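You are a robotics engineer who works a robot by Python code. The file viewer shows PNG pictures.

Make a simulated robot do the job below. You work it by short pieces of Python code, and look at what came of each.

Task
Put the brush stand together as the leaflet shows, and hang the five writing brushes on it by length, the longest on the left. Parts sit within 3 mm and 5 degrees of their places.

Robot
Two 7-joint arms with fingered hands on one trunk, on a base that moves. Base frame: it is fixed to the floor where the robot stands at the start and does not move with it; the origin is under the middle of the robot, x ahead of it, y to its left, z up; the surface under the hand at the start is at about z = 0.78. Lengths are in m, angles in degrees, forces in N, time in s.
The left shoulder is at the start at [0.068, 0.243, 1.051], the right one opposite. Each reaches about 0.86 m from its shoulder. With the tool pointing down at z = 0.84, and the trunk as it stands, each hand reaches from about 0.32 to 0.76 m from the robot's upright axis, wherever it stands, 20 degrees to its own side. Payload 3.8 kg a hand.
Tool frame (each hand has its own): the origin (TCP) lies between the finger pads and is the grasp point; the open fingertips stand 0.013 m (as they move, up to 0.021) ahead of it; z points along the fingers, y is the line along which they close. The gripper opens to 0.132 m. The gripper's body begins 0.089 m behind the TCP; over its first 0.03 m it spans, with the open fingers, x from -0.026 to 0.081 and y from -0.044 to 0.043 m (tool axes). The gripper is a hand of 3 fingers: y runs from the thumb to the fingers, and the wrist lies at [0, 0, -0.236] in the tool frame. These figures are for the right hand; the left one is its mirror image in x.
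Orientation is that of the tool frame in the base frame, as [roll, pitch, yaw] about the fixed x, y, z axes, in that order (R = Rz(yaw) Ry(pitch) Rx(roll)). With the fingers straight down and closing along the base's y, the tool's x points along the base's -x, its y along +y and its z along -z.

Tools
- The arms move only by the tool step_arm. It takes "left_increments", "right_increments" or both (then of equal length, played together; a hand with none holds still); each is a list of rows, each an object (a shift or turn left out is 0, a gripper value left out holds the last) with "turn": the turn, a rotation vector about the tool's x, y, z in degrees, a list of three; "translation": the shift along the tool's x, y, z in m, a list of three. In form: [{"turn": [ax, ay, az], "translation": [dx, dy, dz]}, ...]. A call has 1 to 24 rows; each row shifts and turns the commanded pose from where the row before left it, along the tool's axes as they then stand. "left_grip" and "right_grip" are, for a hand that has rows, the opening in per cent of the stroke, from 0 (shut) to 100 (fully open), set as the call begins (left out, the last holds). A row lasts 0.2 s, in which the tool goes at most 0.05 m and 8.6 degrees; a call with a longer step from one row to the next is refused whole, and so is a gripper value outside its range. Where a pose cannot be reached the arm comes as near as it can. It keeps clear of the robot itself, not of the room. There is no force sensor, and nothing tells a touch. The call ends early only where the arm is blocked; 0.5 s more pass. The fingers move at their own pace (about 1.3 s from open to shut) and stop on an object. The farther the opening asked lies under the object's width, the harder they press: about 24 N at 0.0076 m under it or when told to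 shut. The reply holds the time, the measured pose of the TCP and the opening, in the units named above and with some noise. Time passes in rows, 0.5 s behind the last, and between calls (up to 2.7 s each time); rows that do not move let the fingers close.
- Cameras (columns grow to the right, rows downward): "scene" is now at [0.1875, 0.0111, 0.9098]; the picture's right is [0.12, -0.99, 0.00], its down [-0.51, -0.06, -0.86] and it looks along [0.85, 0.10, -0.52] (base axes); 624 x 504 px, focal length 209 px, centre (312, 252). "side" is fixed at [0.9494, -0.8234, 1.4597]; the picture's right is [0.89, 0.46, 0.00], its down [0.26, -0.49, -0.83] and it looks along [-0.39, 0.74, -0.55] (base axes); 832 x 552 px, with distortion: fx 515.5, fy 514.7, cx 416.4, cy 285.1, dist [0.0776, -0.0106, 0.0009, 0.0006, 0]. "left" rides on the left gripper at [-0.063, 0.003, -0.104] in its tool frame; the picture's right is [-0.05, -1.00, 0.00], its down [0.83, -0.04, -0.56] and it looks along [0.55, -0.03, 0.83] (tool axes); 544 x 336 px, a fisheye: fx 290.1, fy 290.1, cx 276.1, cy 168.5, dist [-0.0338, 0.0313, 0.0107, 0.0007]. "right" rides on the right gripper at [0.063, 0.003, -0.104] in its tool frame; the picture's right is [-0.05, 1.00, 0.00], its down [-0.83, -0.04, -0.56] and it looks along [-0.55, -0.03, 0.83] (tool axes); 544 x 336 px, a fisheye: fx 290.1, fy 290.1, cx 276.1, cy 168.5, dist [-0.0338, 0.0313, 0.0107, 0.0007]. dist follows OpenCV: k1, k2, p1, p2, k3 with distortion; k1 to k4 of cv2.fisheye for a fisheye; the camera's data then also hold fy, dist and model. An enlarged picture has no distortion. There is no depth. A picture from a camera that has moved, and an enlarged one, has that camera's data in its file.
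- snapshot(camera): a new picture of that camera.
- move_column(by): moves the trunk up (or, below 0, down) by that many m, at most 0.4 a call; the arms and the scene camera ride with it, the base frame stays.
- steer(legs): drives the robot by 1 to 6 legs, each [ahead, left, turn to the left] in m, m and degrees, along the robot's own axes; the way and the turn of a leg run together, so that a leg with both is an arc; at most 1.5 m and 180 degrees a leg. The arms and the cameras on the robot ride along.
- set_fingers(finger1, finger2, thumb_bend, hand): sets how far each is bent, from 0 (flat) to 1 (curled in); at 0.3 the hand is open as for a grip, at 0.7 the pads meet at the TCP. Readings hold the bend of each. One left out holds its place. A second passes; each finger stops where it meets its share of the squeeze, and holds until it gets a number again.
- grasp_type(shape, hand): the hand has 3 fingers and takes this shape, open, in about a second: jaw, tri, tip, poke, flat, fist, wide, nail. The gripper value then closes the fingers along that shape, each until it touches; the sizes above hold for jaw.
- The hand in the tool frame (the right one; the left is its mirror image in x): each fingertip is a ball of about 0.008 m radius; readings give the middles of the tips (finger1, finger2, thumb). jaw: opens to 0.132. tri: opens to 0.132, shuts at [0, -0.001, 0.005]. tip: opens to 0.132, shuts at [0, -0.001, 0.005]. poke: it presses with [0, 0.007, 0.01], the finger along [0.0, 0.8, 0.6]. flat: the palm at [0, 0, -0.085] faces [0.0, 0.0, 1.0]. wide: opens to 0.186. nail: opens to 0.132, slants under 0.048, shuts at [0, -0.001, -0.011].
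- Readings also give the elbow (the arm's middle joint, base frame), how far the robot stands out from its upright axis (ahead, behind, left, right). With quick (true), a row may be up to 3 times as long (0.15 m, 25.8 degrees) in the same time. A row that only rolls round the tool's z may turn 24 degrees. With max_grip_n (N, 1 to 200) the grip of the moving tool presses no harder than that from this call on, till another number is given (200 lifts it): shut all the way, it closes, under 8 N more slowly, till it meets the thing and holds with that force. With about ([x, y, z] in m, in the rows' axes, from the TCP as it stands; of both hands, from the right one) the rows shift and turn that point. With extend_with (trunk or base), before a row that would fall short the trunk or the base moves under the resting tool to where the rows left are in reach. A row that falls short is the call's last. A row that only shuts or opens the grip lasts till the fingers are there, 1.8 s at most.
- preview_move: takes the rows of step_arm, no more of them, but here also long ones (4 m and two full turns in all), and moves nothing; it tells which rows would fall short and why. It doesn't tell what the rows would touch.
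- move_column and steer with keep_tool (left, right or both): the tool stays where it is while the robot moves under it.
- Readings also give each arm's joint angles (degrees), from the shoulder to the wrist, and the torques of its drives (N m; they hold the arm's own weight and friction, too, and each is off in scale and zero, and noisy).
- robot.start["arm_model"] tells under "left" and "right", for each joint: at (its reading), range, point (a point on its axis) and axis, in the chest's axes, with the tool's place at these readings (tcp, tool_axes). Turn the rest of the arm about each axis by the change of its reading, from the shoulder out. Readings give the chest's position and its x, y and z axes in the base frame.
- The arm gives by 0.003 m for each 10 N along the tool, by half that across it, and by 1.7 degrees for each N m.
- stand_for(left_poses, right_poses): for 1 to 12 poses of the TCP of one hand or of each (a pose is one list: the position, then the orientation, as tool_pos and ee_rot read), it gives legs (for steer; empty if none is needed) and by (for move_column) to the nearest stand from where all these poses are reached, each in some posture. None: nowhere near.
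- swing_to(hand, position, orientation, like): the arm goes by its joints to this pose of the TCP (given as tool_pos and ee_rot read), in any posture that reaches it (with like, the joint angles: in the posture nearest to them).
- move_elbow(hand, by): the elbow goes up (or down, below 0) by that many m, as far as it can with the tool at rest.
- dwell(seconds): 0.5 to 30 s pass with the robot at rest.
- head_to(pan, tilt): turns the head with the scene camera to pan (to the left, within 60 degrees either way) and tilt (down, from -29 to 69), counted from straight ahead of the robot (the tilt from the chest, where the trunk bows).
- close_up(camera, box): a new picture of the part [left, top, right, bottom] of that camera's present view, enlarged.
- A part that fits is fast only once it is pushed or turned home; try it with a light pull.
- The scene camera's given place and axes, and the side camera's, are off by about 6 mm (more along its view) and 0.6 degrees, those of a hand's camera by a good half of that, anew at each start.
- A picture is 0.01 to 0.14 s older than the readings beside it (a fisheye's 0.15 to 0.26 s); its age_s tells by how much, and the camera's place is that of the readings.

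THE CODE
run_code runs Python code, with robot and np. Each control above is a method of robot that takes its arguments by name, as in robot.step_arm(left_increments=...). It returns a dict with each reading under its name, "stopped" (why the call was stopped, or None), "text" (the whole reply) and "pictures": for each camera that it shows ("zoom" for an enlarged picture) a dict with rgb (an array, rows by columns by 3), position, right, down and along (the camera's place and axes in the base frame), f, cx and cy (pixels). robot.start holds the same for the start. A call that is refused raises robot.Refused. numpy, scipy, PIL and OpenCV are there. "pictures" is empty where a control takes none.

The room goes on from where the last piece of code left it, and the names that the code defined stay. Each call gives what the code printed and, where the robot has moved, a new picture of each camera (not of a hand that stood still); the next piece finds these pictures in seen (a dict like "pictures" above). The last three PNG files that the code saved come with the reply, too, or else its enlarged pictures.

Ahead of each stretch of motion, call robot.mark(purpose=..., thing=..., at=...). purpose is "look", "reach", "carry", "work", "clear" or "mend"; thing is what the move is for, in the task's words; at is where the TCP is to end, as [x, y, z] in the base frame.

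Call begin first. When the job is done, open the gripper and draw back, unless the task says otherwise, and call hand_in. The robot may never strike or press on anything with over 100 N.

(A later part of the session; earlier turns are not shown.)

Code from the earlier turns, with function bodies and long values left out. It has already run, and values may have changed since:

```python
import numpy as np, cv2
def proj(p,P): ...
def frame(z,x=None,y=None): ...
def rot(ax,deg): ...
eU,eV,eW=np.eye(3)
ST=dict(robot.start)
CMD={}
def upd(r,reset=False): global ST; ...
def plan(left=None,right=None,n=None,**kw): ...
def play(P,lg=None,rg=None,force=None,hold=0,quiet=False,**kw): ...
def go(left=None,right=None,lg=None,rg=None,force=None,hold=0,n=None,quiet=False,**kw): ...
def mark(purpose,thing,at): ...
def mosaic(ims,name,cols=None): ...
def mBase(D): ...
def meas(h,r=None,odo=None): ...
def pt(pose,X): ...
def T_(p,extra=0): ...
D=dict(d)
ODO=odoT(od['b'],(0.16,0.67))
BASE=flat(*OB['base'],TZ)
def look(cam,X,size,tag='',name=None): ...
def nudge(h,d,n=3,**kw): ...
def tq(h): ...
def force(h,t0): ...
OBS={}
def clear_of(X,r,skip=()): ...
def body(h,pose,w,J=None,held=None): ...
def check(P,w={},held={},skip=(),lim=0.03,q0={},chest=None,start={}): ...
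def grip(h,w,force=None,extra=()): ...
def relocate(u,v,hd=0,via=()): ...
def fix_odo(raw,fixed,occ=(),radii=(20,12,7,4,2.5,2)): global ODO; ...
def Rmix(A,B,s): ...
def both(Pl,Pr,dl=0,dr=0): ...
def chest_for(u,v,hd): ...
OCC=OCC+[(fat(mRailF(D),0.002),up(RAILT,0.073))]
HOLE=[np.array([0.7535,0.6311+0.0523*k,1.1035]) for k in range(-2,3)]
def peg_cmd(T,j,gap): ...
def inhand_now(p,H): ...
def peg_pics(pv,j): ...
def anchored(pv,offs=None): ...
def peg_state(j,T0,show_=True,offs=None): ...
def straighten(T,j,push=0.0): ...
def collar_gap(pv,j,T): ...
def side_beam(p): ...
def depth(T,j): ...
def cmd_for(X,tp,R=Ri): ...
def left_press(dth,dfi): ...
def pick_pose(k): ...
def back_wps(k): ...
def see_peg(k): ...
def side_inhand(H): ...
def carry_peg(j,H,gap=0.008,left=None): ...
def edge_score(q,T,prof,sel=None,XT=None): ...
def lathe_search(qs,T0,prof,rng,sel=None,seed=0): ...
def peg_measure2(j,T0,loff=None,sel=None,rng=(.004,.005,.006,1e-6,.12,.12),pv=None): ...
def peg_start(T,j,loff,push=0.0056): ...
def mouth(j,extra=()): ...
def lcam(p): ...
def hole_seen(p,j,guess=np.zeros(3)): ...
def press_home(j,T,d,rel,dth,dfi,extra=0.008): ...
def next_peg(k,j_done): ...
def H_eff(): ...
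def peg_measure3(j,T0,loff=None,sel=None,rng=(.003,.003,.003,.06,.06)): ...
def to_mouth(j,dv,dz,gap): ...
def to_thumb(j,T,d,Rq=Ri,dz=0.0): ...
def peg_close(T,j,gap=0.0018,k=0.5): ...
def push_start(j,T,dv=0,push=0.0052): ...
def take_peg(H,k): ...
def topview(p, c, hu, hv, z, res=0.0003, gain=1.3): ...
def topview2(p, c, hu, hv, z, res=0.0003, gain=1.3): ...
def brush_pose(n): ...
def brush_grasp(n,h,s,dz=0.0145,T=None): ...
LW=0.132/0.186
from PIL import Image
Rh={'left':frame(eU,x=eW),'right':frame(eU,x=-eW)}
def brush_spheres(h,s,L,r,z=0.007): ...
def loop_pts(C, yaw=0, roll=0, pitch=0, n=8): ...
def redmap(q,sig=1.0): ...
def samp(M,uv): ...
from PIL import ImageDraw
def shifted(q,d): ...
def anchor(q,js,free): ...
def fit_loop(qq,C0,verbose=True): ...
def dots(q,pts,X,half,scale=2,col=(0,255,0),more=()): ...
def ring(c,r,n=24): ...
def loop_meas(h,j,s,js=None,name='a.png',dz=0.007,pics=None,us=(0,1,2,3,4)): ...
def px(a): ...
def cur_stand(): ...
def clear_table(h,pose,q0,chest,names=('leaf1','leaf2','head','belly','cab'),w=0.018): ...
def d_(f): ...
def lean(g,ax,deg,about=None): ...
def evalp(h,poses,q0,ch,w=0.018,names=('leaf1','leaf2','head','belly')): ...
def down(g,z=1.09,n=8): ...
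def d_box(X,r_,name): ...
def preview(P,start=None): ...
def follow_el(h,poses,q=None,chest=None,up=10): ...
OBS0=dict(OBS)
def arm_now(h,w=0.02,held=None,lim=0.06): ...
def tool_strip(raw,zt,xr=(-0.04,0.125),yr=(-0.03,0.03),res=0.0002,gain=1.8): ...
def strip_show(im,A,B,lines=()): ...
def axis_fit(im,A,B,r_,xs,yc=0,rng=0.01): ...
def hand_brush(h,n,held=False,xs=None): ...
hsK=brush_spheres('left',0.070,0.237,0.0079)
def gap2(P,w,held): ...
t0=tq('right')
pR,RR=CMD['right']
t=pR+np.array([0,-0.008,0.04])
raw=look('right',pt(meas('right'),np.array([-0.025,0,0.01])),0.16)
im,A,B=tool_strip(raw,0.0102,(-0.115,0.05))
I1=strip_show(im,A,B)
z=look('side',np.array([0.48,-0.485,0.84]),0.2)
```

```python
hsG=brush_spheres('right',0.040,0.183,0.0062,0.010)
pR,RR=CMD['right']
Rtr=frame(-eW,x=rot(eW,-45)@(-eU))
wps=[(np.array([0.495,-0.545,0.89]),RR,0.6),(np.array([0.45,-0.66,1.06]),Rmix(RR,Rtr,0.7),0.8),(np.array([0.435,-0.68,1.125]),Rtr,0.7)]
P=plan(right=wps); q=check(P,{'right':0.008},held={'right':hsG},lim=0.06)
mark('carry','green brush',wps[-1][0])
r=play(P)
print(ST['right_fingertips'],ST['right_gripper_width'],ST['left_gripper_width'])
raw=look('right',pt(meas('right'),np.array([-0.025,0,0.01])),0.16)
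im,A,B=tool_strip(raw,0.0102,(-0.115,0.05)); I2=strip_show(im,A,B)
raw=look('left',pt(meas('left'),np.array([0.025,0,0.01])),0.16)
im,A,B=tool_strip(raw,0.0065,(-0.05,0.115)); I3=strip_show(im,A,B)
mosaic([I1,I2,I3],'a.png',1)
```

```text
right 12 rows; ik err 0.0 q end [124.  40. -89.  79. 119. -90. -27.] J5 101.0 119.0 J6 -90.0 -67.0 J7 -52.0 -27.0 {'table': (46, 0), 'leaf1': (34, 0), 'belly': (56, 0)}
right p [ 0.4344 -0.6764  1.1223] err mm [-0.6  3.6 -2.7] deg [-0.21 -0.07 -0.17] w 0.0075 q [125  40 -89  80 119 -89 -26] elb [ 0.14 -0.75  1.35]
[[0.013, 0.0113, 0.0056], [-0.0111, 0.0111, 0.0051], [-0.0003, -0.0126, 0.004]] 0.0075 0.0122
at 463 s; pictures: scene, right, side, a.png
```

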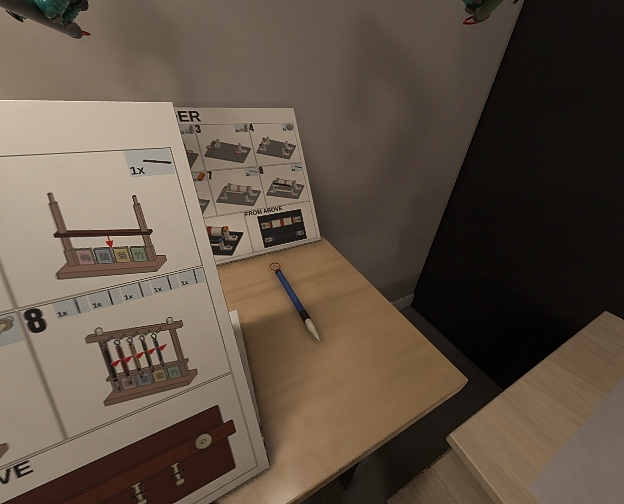

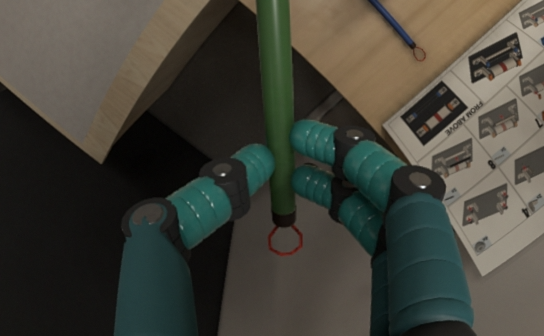

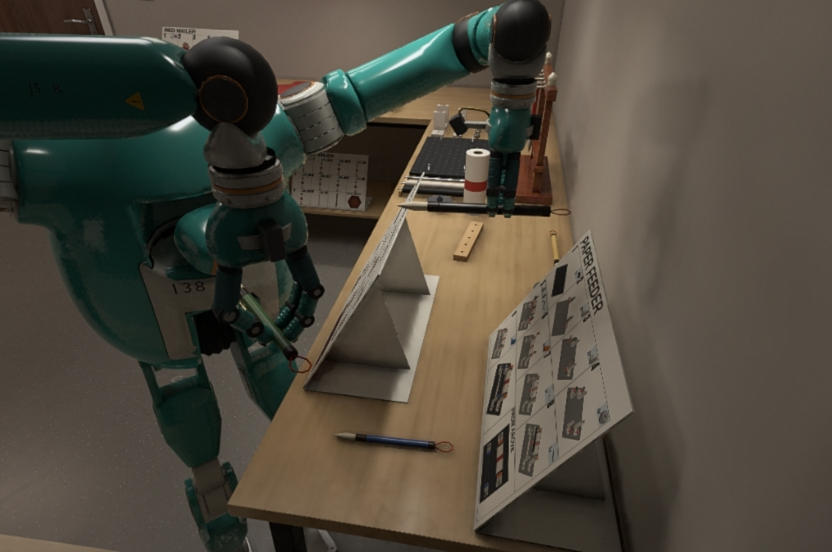

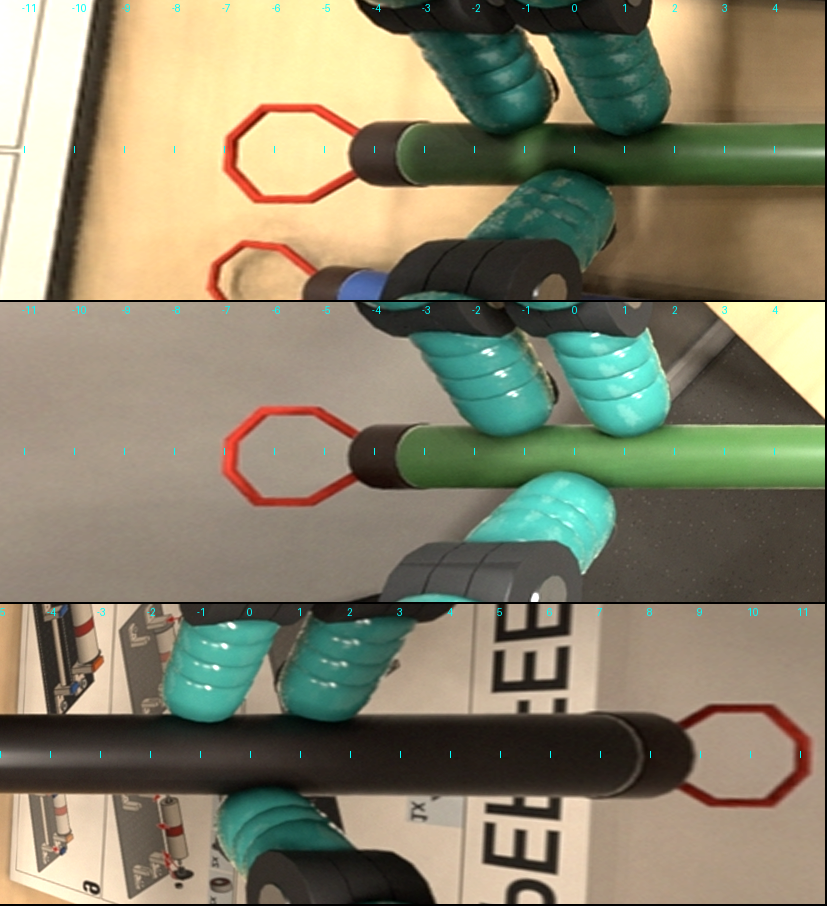

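```python
r=robot.snapshot(camera='left'); im=r['pictures']['left']['rgb']
def loop_px(im,box):
    a=im.astype(float)[box[1]:box[3],box[0]:box[2]]; m=np.clip(a[...,0]-1.8*a[...,1],0,None); 
    yy,xx=np.mgrid[box[1]:box[3],box[0]:box[2]]; return (m*xx).sum()/m.sum(),(m*yy).sum()/m.sum()
print(loop_px(im,(240,250,290,300)), 'seen:',loop_px(seen['left']['rgb'],(240,250,290,300)) if 'left' in seen else None)
Image.fromarray(im).resize((1088,672)).save('a.png')
```

```text
(np.float64(264.96161155454195), np.float64(277.07335613835045)) seen: (np.float64(265.69130434782613), np.float64(276.6897233201581))
at 463 s; pictures: a.png
```

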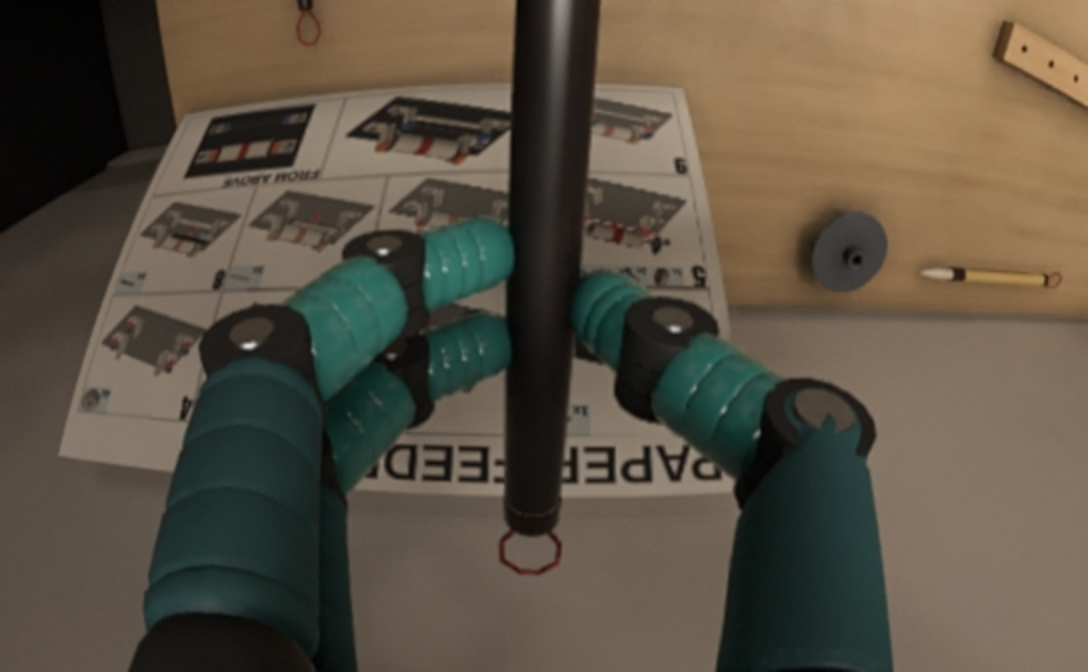

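```python
S2=(0.09,0.655,0)
ch2,T2=chest_for(*S2)
mark('carry','black brush and green brush',pt(T2,CMD['left'][0]))
relocate(*S2,via=[(0.06,0.05,0)])
r=upd(robot.head_to(pan=0,tilt=10))
print(meas('left'),meas('right'),ST['left_gripper_width'],ST['right_gripper_width'])
```

```text
robot [0.1041 0.6335] -0.6 chest [0.0942 0.6371 1.1751] pitch 9.9 [-0.471, 0.01] [0.52, 0.28, 0.597, 0.346] t 471.6
(array([0.4924, 1.009 , 1.1256]), array([[ 0.7463,  0.6656,  0.0013],
       [ 0.6656, -0.7463,  0.0012],
       [ 0.0017,  0.    , -1.    ]])) (array([0.5748, 0.6154, 1.1226]), array([[-1.    ,  0.0031,  0.0035],
       [ 0.003 ,  1.    , -0.0035],
       [-0.0035, -0.0035, -1.    ]])) 0.0117 0.0073
at 473 s; pictures: scene, right, left, side
```

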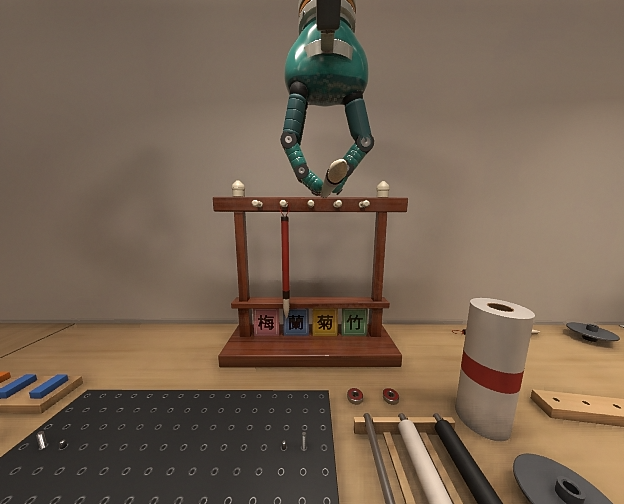

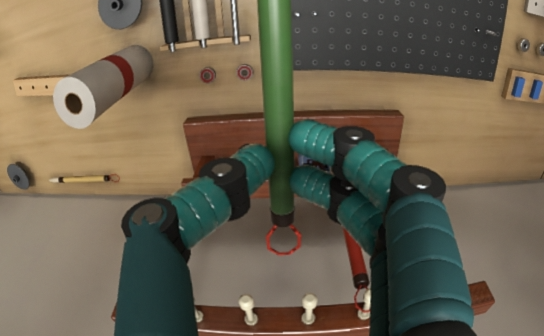

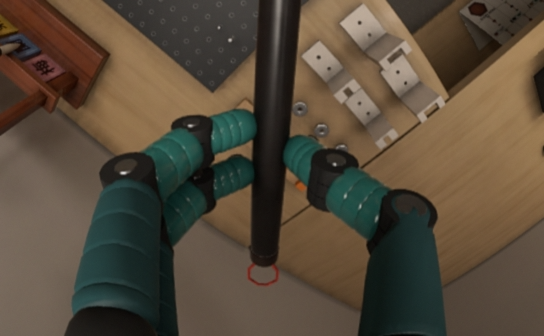

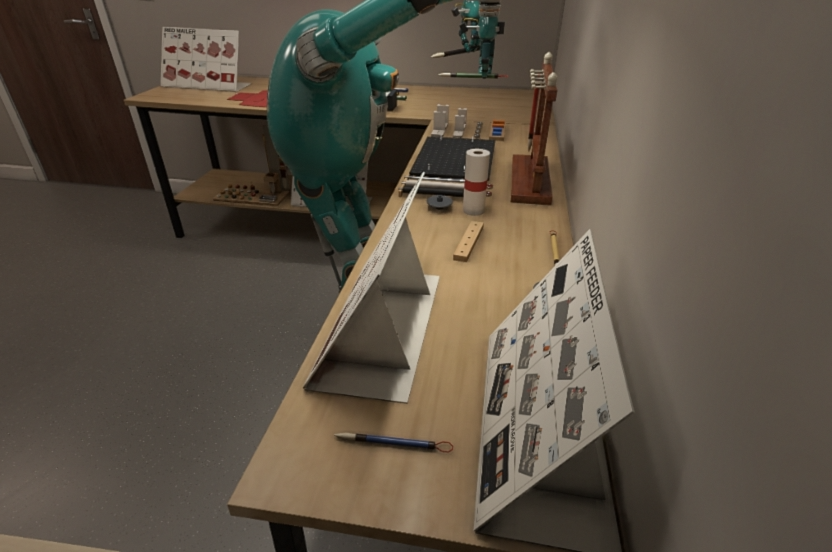

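```python
for n in ('leaf1','leaf2'): OBS[n]=OBS0[n]
old=(ODO[0].copy(),ODO[1].copy())
fix_odo([look('scene',[0.75,0.63,0.82],0.45)],[(mBase(D),BASE)],OCC)
print(old,ODO)
print(meas('left')[0],CMD['left'][0],meas('right')[0],CMD['right'][0])
qs=T_(look('scene',np.array([0.72,0.63,1.10]),0.28)); print(qs['position'])
a1=anchor(qs,[0,1,2,3,4],(0,1,1)); print((a1*1e3).round(1))
pts=np.vstack([ring(np.array([0.7170,h[1],h[2]]),0.0061,16) for h in HOLE])
dots(qs,pts,np.array([0.72,0.63,1.10]),300,2).crop((0,400,1200,800)).save('a.png')
```

```text
p0 0:109/0.12
drift mm [-0.2  0.1] deg -0.0 [0.001  0.0024 0.1977]
(array([0.0019, 0.0022, 0.    ]), array([[ 1.    ,  0.0013,  0.    ],
       [-0.0013,  1.    ,  0.    ],
       [ 0.    ,  0.    ,  1.    ]])) (array([0.0016, 0.0023, 0.    ]), array([[ 1.    ,  0.0014,  0.    ],
       [-0.0014,  1.    ,  0.    ],
       [ 0.    ,  0.    ,  1.    ]]))
[0.4921 1.0091 1.1256] [0.4914 1.0089 1.126 ] [0.5746 0.6155 1.1226] [0.5741 0.6125 1.1222]
[0.3138 0.6319 1.0807]
[[-0.  -0.7  0.2]
 [-0.  -0.8  0.2]
 [-0.  -0.7  0.1]
 [-0.  -0.8  0.4]
 [-0.  -0.8  0.4]]
at 473 s; pictures: a.png
```

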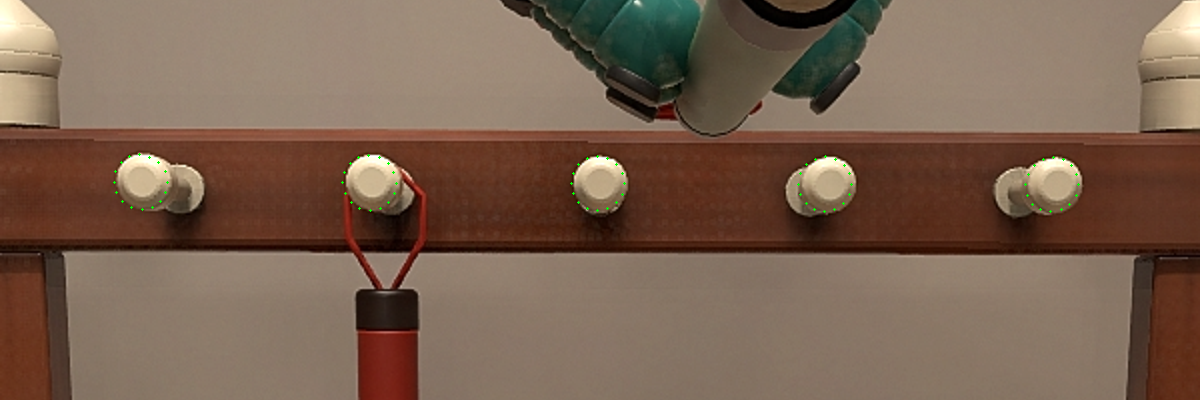

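```python
raw=look('left',pt(meas('left'),np.array([0.025,0,0.01])),0.16)
im,A,B=tool_strip(raw,0.0065,(-0.05,0.125)); I3=strip_show(im,A,B); I3.save('a.png')
RK=rot(eV,3.3)@Rh['left']; print(RK)
RG=rot(eW,4)@Rh['right']; print(RG)
CK=np.array([0.0873,0,0.001]); CG=np.array([-0.058,0,0.010])
preK=np.array([0.685,HOLE[4][1],HOLE[4][2]])-RK@CK
preG=np.array([0.680,HOLE[1][1],HOLE[1][2]])-RG@CG
pL,RL=CMD['left']; pR,RR=CMD['right']
Pl=plan(left=[(np.array([0.60,0.85,1.045]),Rmix(RL,RK,0.55),0.8),(preK-[0.025,-0.01,0],Rmix(RL,RK,0.95),0.8),(preK,RK,0.4)])['left']
Pr=plan(right=[(np.array([0.615,0.575,1.06]),Rmix(RR,RG,0.55),0.8),(preG-[0.015,0,0],Rmix(RR,RG,0.92),0.8),(preG,RG,0.4)])['right']
P=both(Pl,Pr,0,0); print(len(Pl),len(Pr),preK,preG)
for h,hs in (('left',hsK),('right',hsG)):
    best={}
    for (q,e,a,J),pose in zip(follow_el(h,P[h]),P[h]):
        X,r_=body(h,pose,0.012,J,hs)
        for k,v in clear_of(X,r_).items(): best[k]=min(best.get(k,9),v)
        if e>0.001 or abs(q[5])>105: print(q.round(),e)
    print(h,q.round(),J[1].round(2),{k:int(v*1e3) for k,v in best.items() if v<0.05})
print(gap2(P,{'left':0.012,'right':0.008},{'left':hsK,'right':hsG}))
```

```text
[[ 0.0576  0.      0.9983]
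 [ 0.     -1.      0.    ]
 [ 0.9983  0.     -0.0576]]
[[ 0.     -0.0698  0.9976]
 [ 0.      0.9976  0.0698]
 [-1.      0.      0.    ]]
17 17 [0.679  0.7357 1.0164] [0.67   0.5781 1.0455]
left [ 83.  47. -93. 119. -15. -91.  20.] [0.43 1.01 1.14] {'base': 36, 'plate': 25, 'peg4': 13, 'peg3': 42, 'redb': 45}
right [ 87.  43. -93. 119. -16. -92.  19.] [0.44 0.28 1.15] {'peg2': 49, 'peg1': 26, 'peg0': 49}
(41, 16)
at 473 s; pictures: a.png
```

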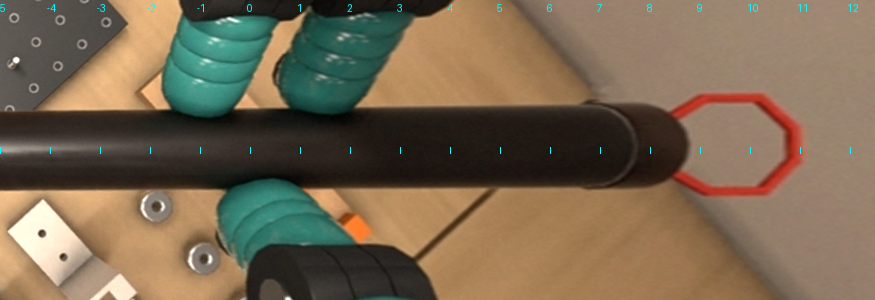

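```python
RK=rot(eV,2.5)@Rh['left']; CK=np.array([0.0873,0,0.0027])
preK=np.array([0.685,HOLE[4][1],HOLE[4][2]])-RK@CK
Pl=plan(left=[(np.array([0.60,0.85,1.05]),Rmix(RL,RK,0.55),0.8),(preK-[0.025,-0.01,-0.003],Rmix(RL,RK,0.95),0.8),(preK,RK,0.4)])['left']
P=both(Pl,Pr,0,0)
mark('carry','black brush',preK)
r=play(P)
print(ST['left_gripper_width'],ST['right_gripper_width'])
C,yaw,roll=loop_meas('left',4,0.070,js=[2,3,4],dz=0.0027)
```

```text
left p [0.6803 0.7363 1.0154] err mm [ 1.8  0.6 -1. ] deg [ 0.17 -0.11  0.12] w 0.0118 q [  92   46 -105  118  -11  -94   30] elb [0.44 0.99 1.18]
right p [0.6701 0.5791 1.045 ] err mm [ 0.1  0.9 -0.5] deg [-0.07 -0.19  0.22] w 0.0072 q [ 109   37 -118  118   -3  -96   43] elb [0.45 0.35 1.25]
0.0118 0.0072
anchors [[0.0, 0.0, 0.0], [-0.0, -0.8, 0.3], [-0.0, -0.8, 0.4]] [0.2 0.2 0.1 0.3 0.2]
loop [0.6895 0.7371 1.1033] minus peg axis mm [-64.    1.4  -0.2] yaw -0.4 roll 0.5 in tool [88.2 -1.   5.6] tcp-cmd [ 1.8  0.6 -1. ]
at 477 s; pictures: scene, right, left, side, a.png
```

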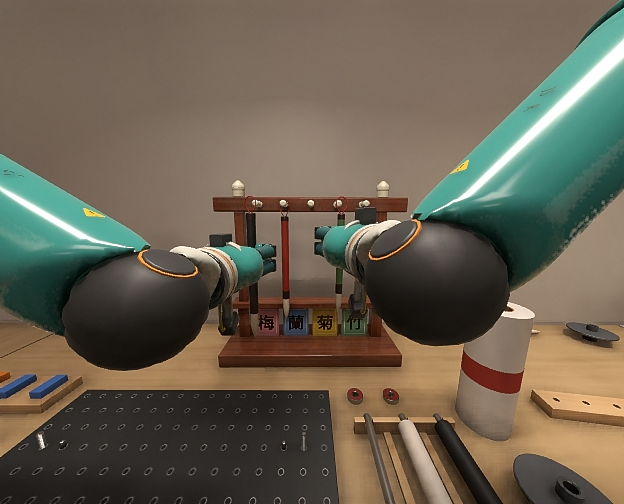

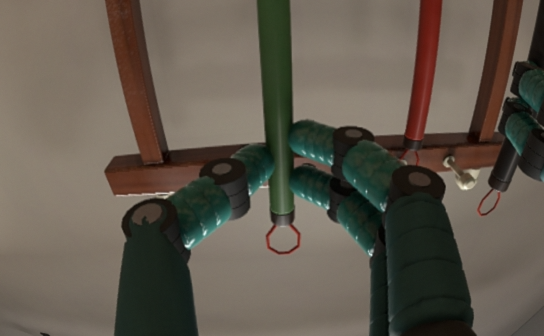

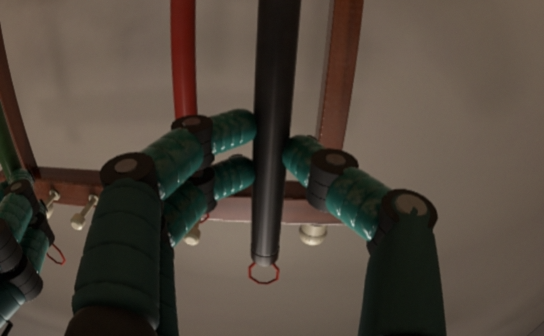

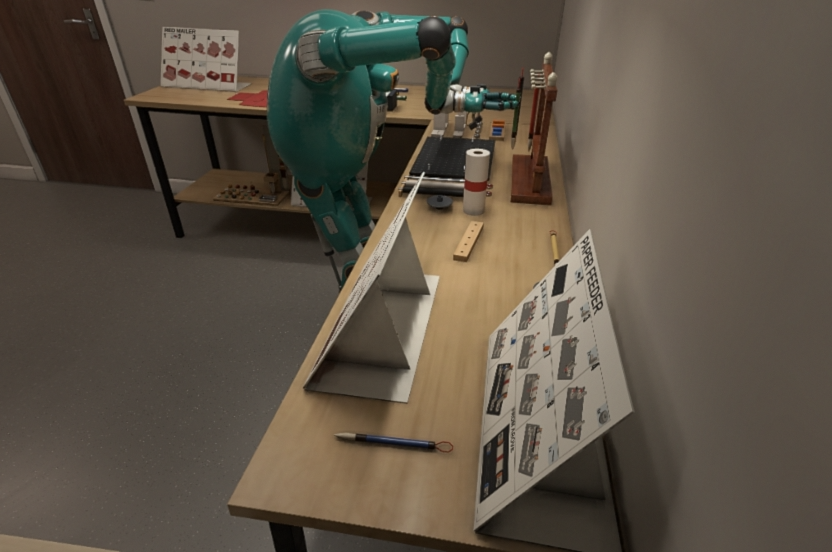

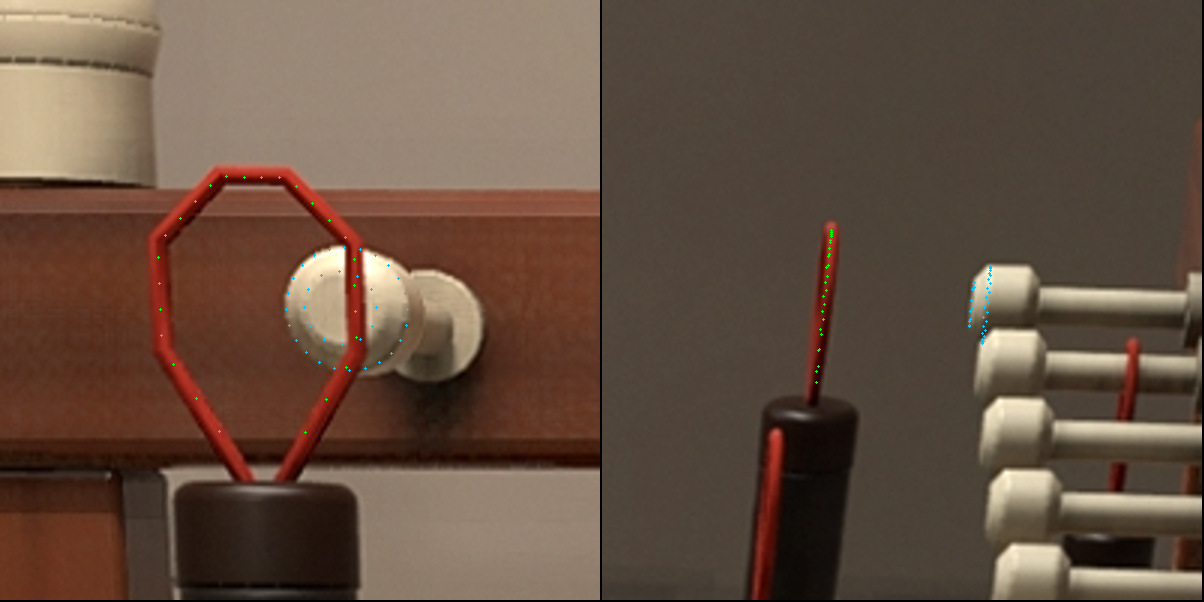

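```python
def upright_view(items,name='a.png'):
    X=np.array([0.70,0.65,0.97])
    qd=T_(look('side',X,0.42)); qs=T_(look('scene',X,0.36))
    ims=[]
    for q in (qd,qs):
        im=Image.fromarray(np.clip(q['rgb']*1.5,0,255).astype(np.uint8)); im=im.resize((im.width*2,im.height*2),Image.BICUBIC); d=ImageDraw.Draw(im)
        for C_,L in items:
            for z in np.linspace(0,L+0.0173,25):
                x,y=(proj(q,(C_-[0,0,z])[None])[0]+0.5)*2; d.ellipse([x-1.2,y-1.2,x+1.2,y+1.2],fill=(0,255,255))
        c=proj(q,X[None])[0]*2; ims.append(im.crop((int(c[0]-350),0,int(c[0]+350),im.height)))
    mosaic(ims,name,2)
CKw=C.copy()
CGw,yg,rg_=loop_meas('right',1,0.041,js=[0,1,2],dz=0.010,name='b.png')
upright_view([(CKw,0.237),(CGw,0.183)])
```

```text
anchors [[-0.0, -0.7, 0.1], [-0.0, -0.9, 0.1], [-0.0, -0.7, 0.1]] [0.4 0.4 0.3 0.6 0.4]
loop [0.6804 0.5783 1.102 ] minus peg axis mm [-73.1  -0.5  -1.5] yaw -1.0 roll 0.5 in tool [-57.   -1.6  10.4] tcp-cmd [ 0.1  0.9 -0.5]
at 477 s; pictures: b.png, a.png
```

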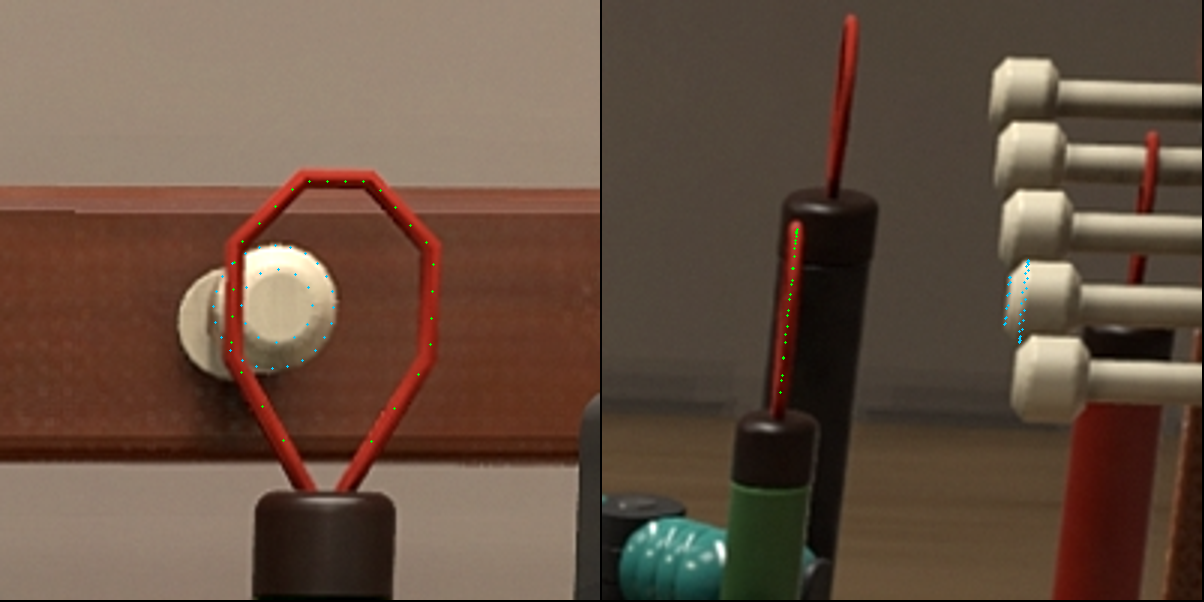

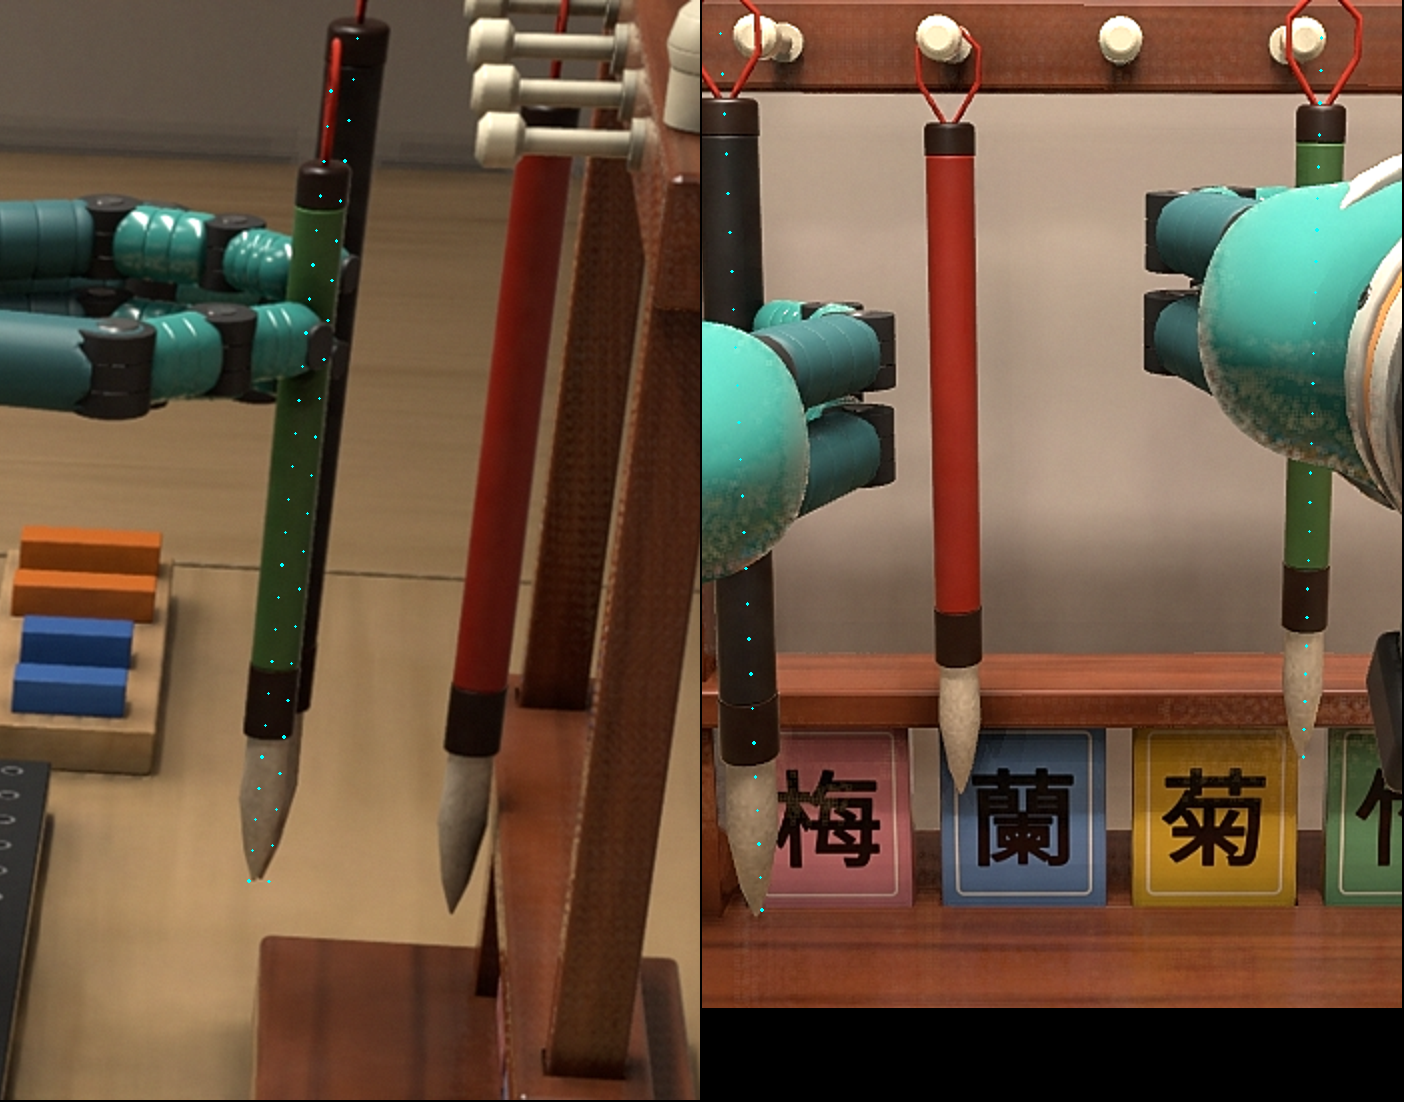

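```python
pL,RL=CMD['left']; pR,RR=CMD['right']
dL=np.array([0.0210,-0.0012,0.0004]); dR=np.array([0.0295,0.0008,0.0017])
k=np.array([0.55,1,1])
mark('carry','black brush',pL+dL)
r=go(left=[(pL+dL*k,RL,0.16),(pL+dL,RL,0.1)],right=[(pR+dR*k,RR,0.18),(pR+dR,RR,0.12)])
CKw,_,_=loop_meas('left',4,0.071,js=[3,4],dz=0.0056,name='a.png')
CGw,_,_=loop_meas('right',1,0.040,js=[0,1,2],dz=0.010,name='b.png')
```

```text
left p [0.7001 0.7358 1.0155] err mm [ 0.6  1.3 -1.3] deg [ 0.15 -0.    0.12] w 0.0118 q [  92   45 -104  114  -10  -90   30] elb [0.44 0.99 1.18]
right p [0.7    0.5798 1.0467] err mm [ 0.5  0.9 -0.5] deg [-0.04 -0.09  0.02] w 0.0072 q [ 109   37 -118  112   -2  -90   43] elb [0.45 0.35 1.25]
anchors [[-0.0, -0.8, 0.3], [-0.0, -0.8, 0.3]] [0.3 0.2 0.1 0.3 0.2]
loop [0.7098 0.7367 1.1034] minus peg axis mm [-43.7   1.   -0.1] yaw -1.4 roll 0.4 in tool [88.2 -1.2  5.9] tcp-cmd [ 0.6  1.3 -1.3]
anchors [[-0.0, -0.7, -0.0], [-0.0, -0.8, 0.1], [-0.0, -0.7, 0.0]] [0.4 0.4 0.2 0.6 0.5]
loop [0.7107 0.5798 1.1024] minus peg axis mm [-42.8   1.   -1.1] yaw -1.4 roll 0.5 in tool [-55.7  -0.8  10.8] tcp-cmd [ 0.5  0.9 -0.5]
at 478 s; pictures: scene, right, left, side, a.png, b.png
```

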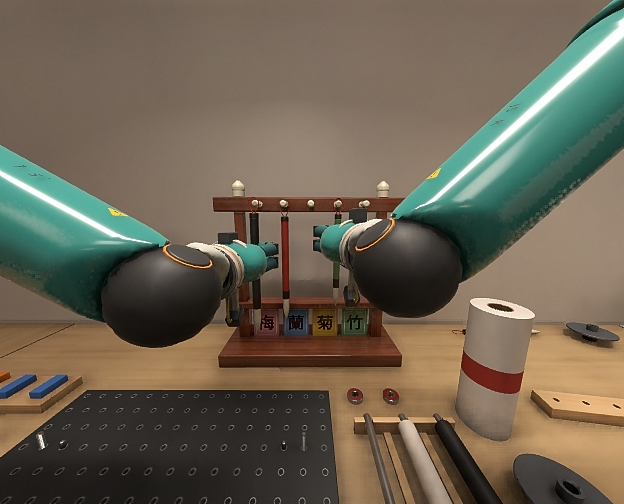

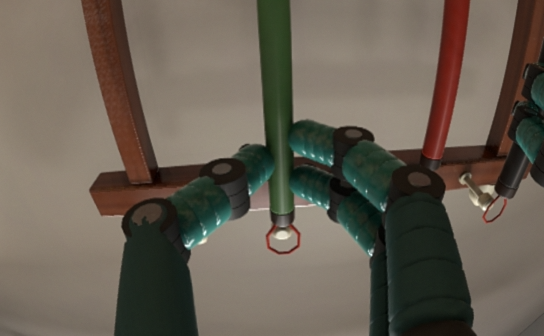

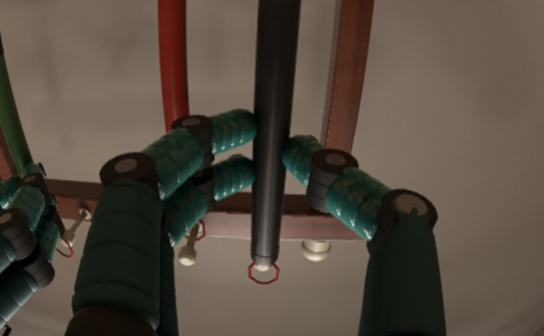

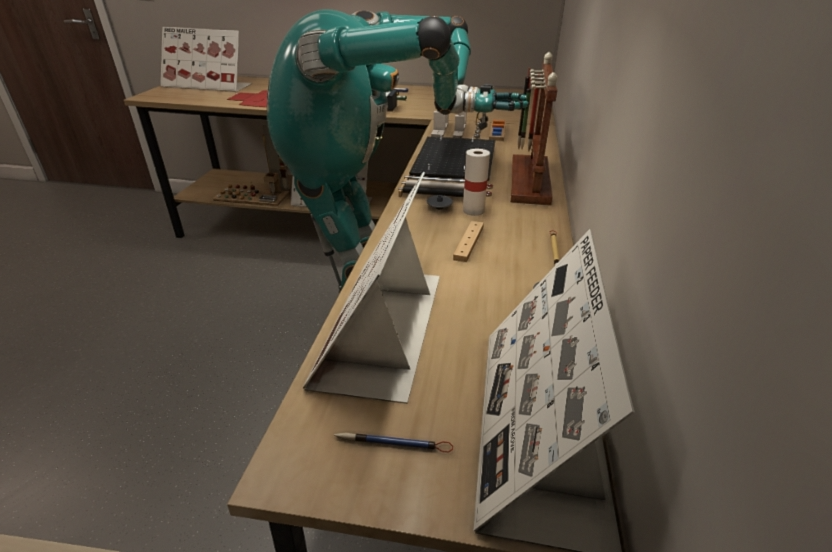

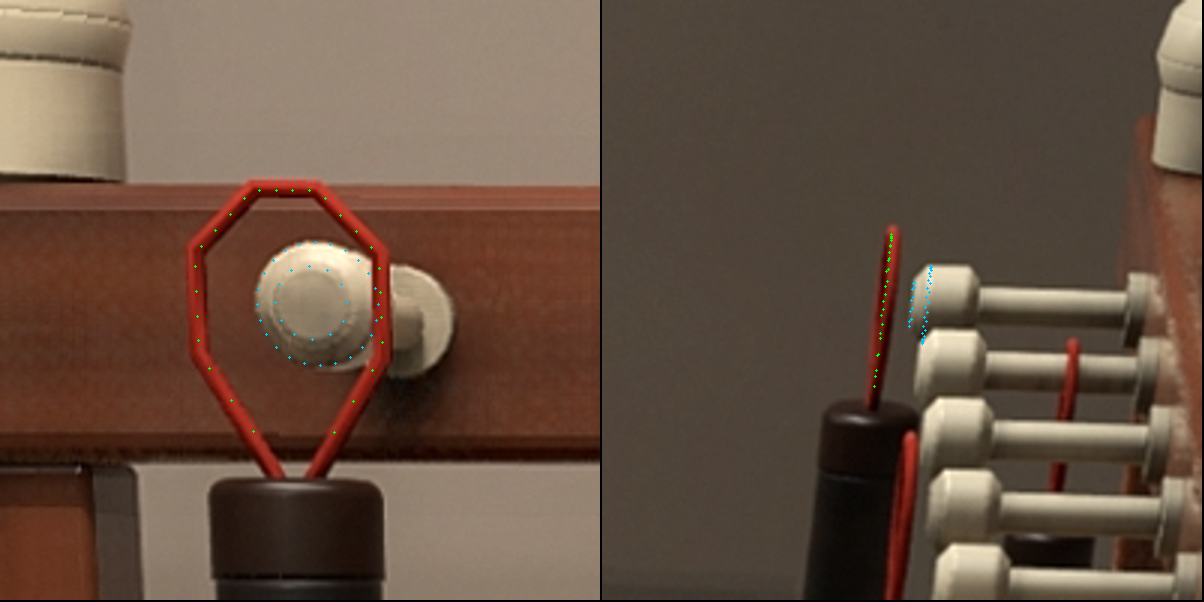

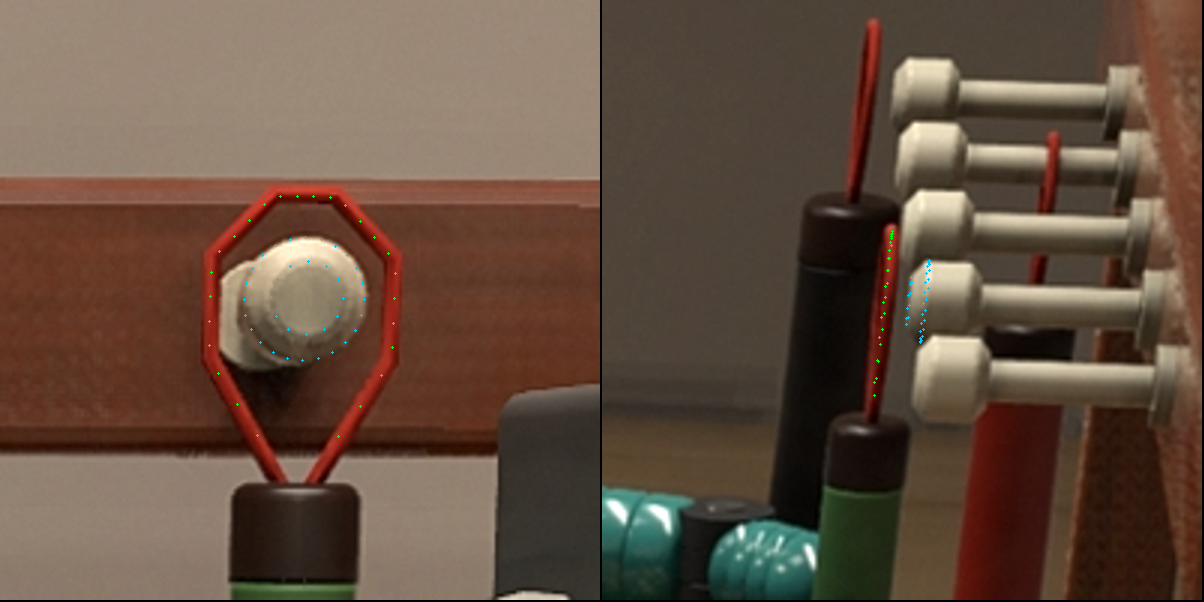

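```python
def thread(h,C,j,thing,dv=0.0,uh=0.7365,drop=0.0062):
    p1,R1=CMD[h]; e=HOLE[j]-C
    c=np.array([0,e[1]*0.7+dv,e[2]+0.0004]); du=uh-C[0]
    t=p1+c+[du,0,-drop-0.0004]
    mark('carry',thing,t)
    return go(**{h:[(p1+c+[0.003,0,0],R1,0.05),(p1+c+[du-0.004,0,0],R1,0.09),(p1+c+[du,0,-0.003],R1,0.06),(t,R1,0.05)]},blend=0.0015)
r=thread('left',CKw,4,'black brush')
CK2,_,_=loop_meas('left',4,0.071,js=[3,4],dz=0.0056,name='a.png')
```

```text
left p [0.7273 0.7348 1.0089] err mm [ 1.1  1.  -1.8] deg [0.13 0.1  0.12] w 0.0118 q [  93   44 -104  108  -10  -85   31] elb [0.44 0.98 1.18]
anchors [[-0.0, -0.9, 0.4], [-0.0, -0.8, 0.3]] [0.3 0.2 0.1 0.3 0.2]
loop [0.737  0.7352 1.098 ] minus peg axis mm [-16.5  -0.5  -5.5] yaw -2.9 roll 1.4 in tool [89.4 -0.6  5.6] tcp-cmd [ 1.1  1.  -1.8]
at 481 s; pictures: scene, right, left, side, a.png
```

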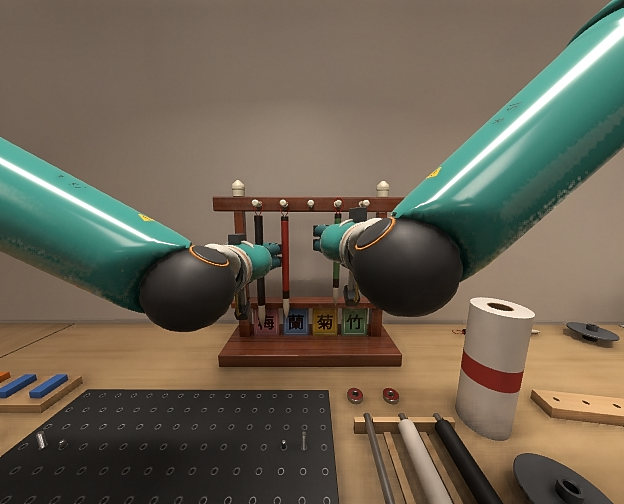

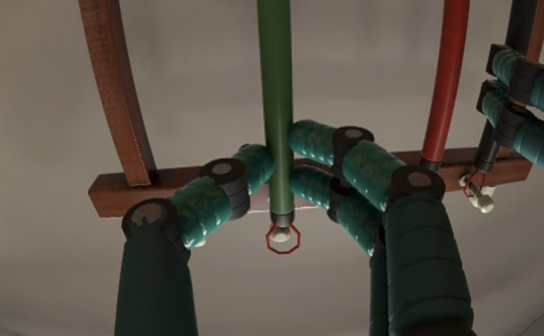

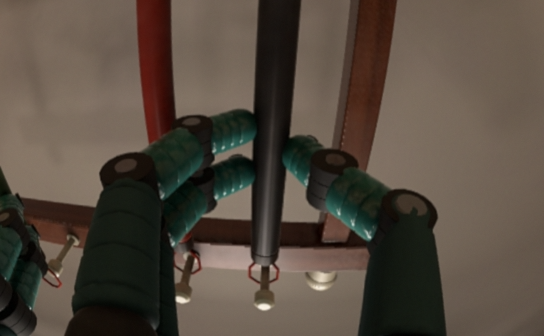

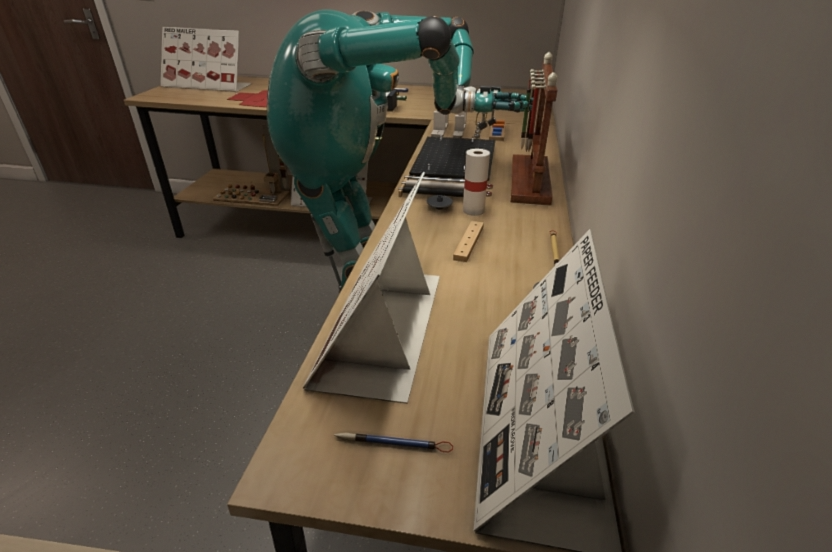

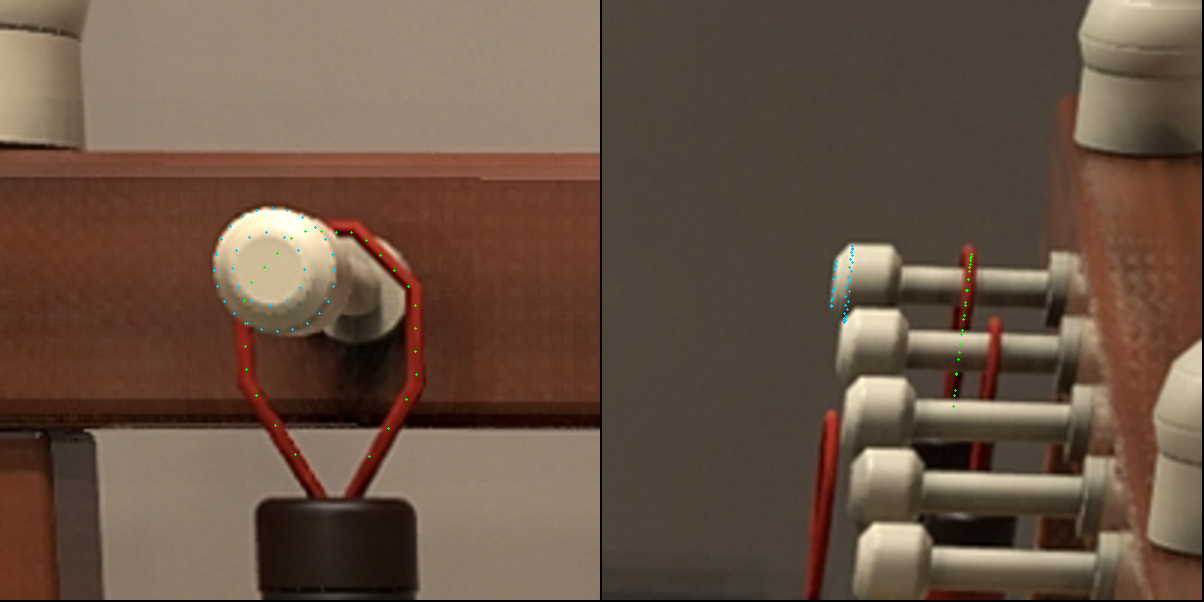

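```python
pL,RL=CMD['left']
mark('clear','black brush',pL+[0,0,-0.0012])
r=go(left=[(pL+[0,0.0003,-0.0012],RL,0.05)],lg=0.027*LW,hold=2)
CGw,_,_=loop_meas('right',1,0.040,js=[0,1,2],dz=0.010,name='a.png')
```

```text
left p [0.7277 0.7344 1.0082] err mm [ 1.5  0.3 -1.3] deg [ 0.14 -0.    0.02] w 0.0256 q [  93   44 -104  108  -10  -85   31] elb [0.44 0.98 1.18]
anchors [[-0.0, -0.7, -0.0], [-0.0, -0.8, 0.2], [-0.0, -0.7, 0.1]] [0.3 0.4 0.2 0.5 0.4]
loop [0.7107 0.5798 1.1025] minus peg axis mm [-42.8   1.   -1. ] yaw -1.4 roll 0.5 in tool [-55.7  -0.8  11. ] tcp-cmd [ 0.2  0.9 -0.4]
at 482 s; pictures: scene, left, side, a.png
```

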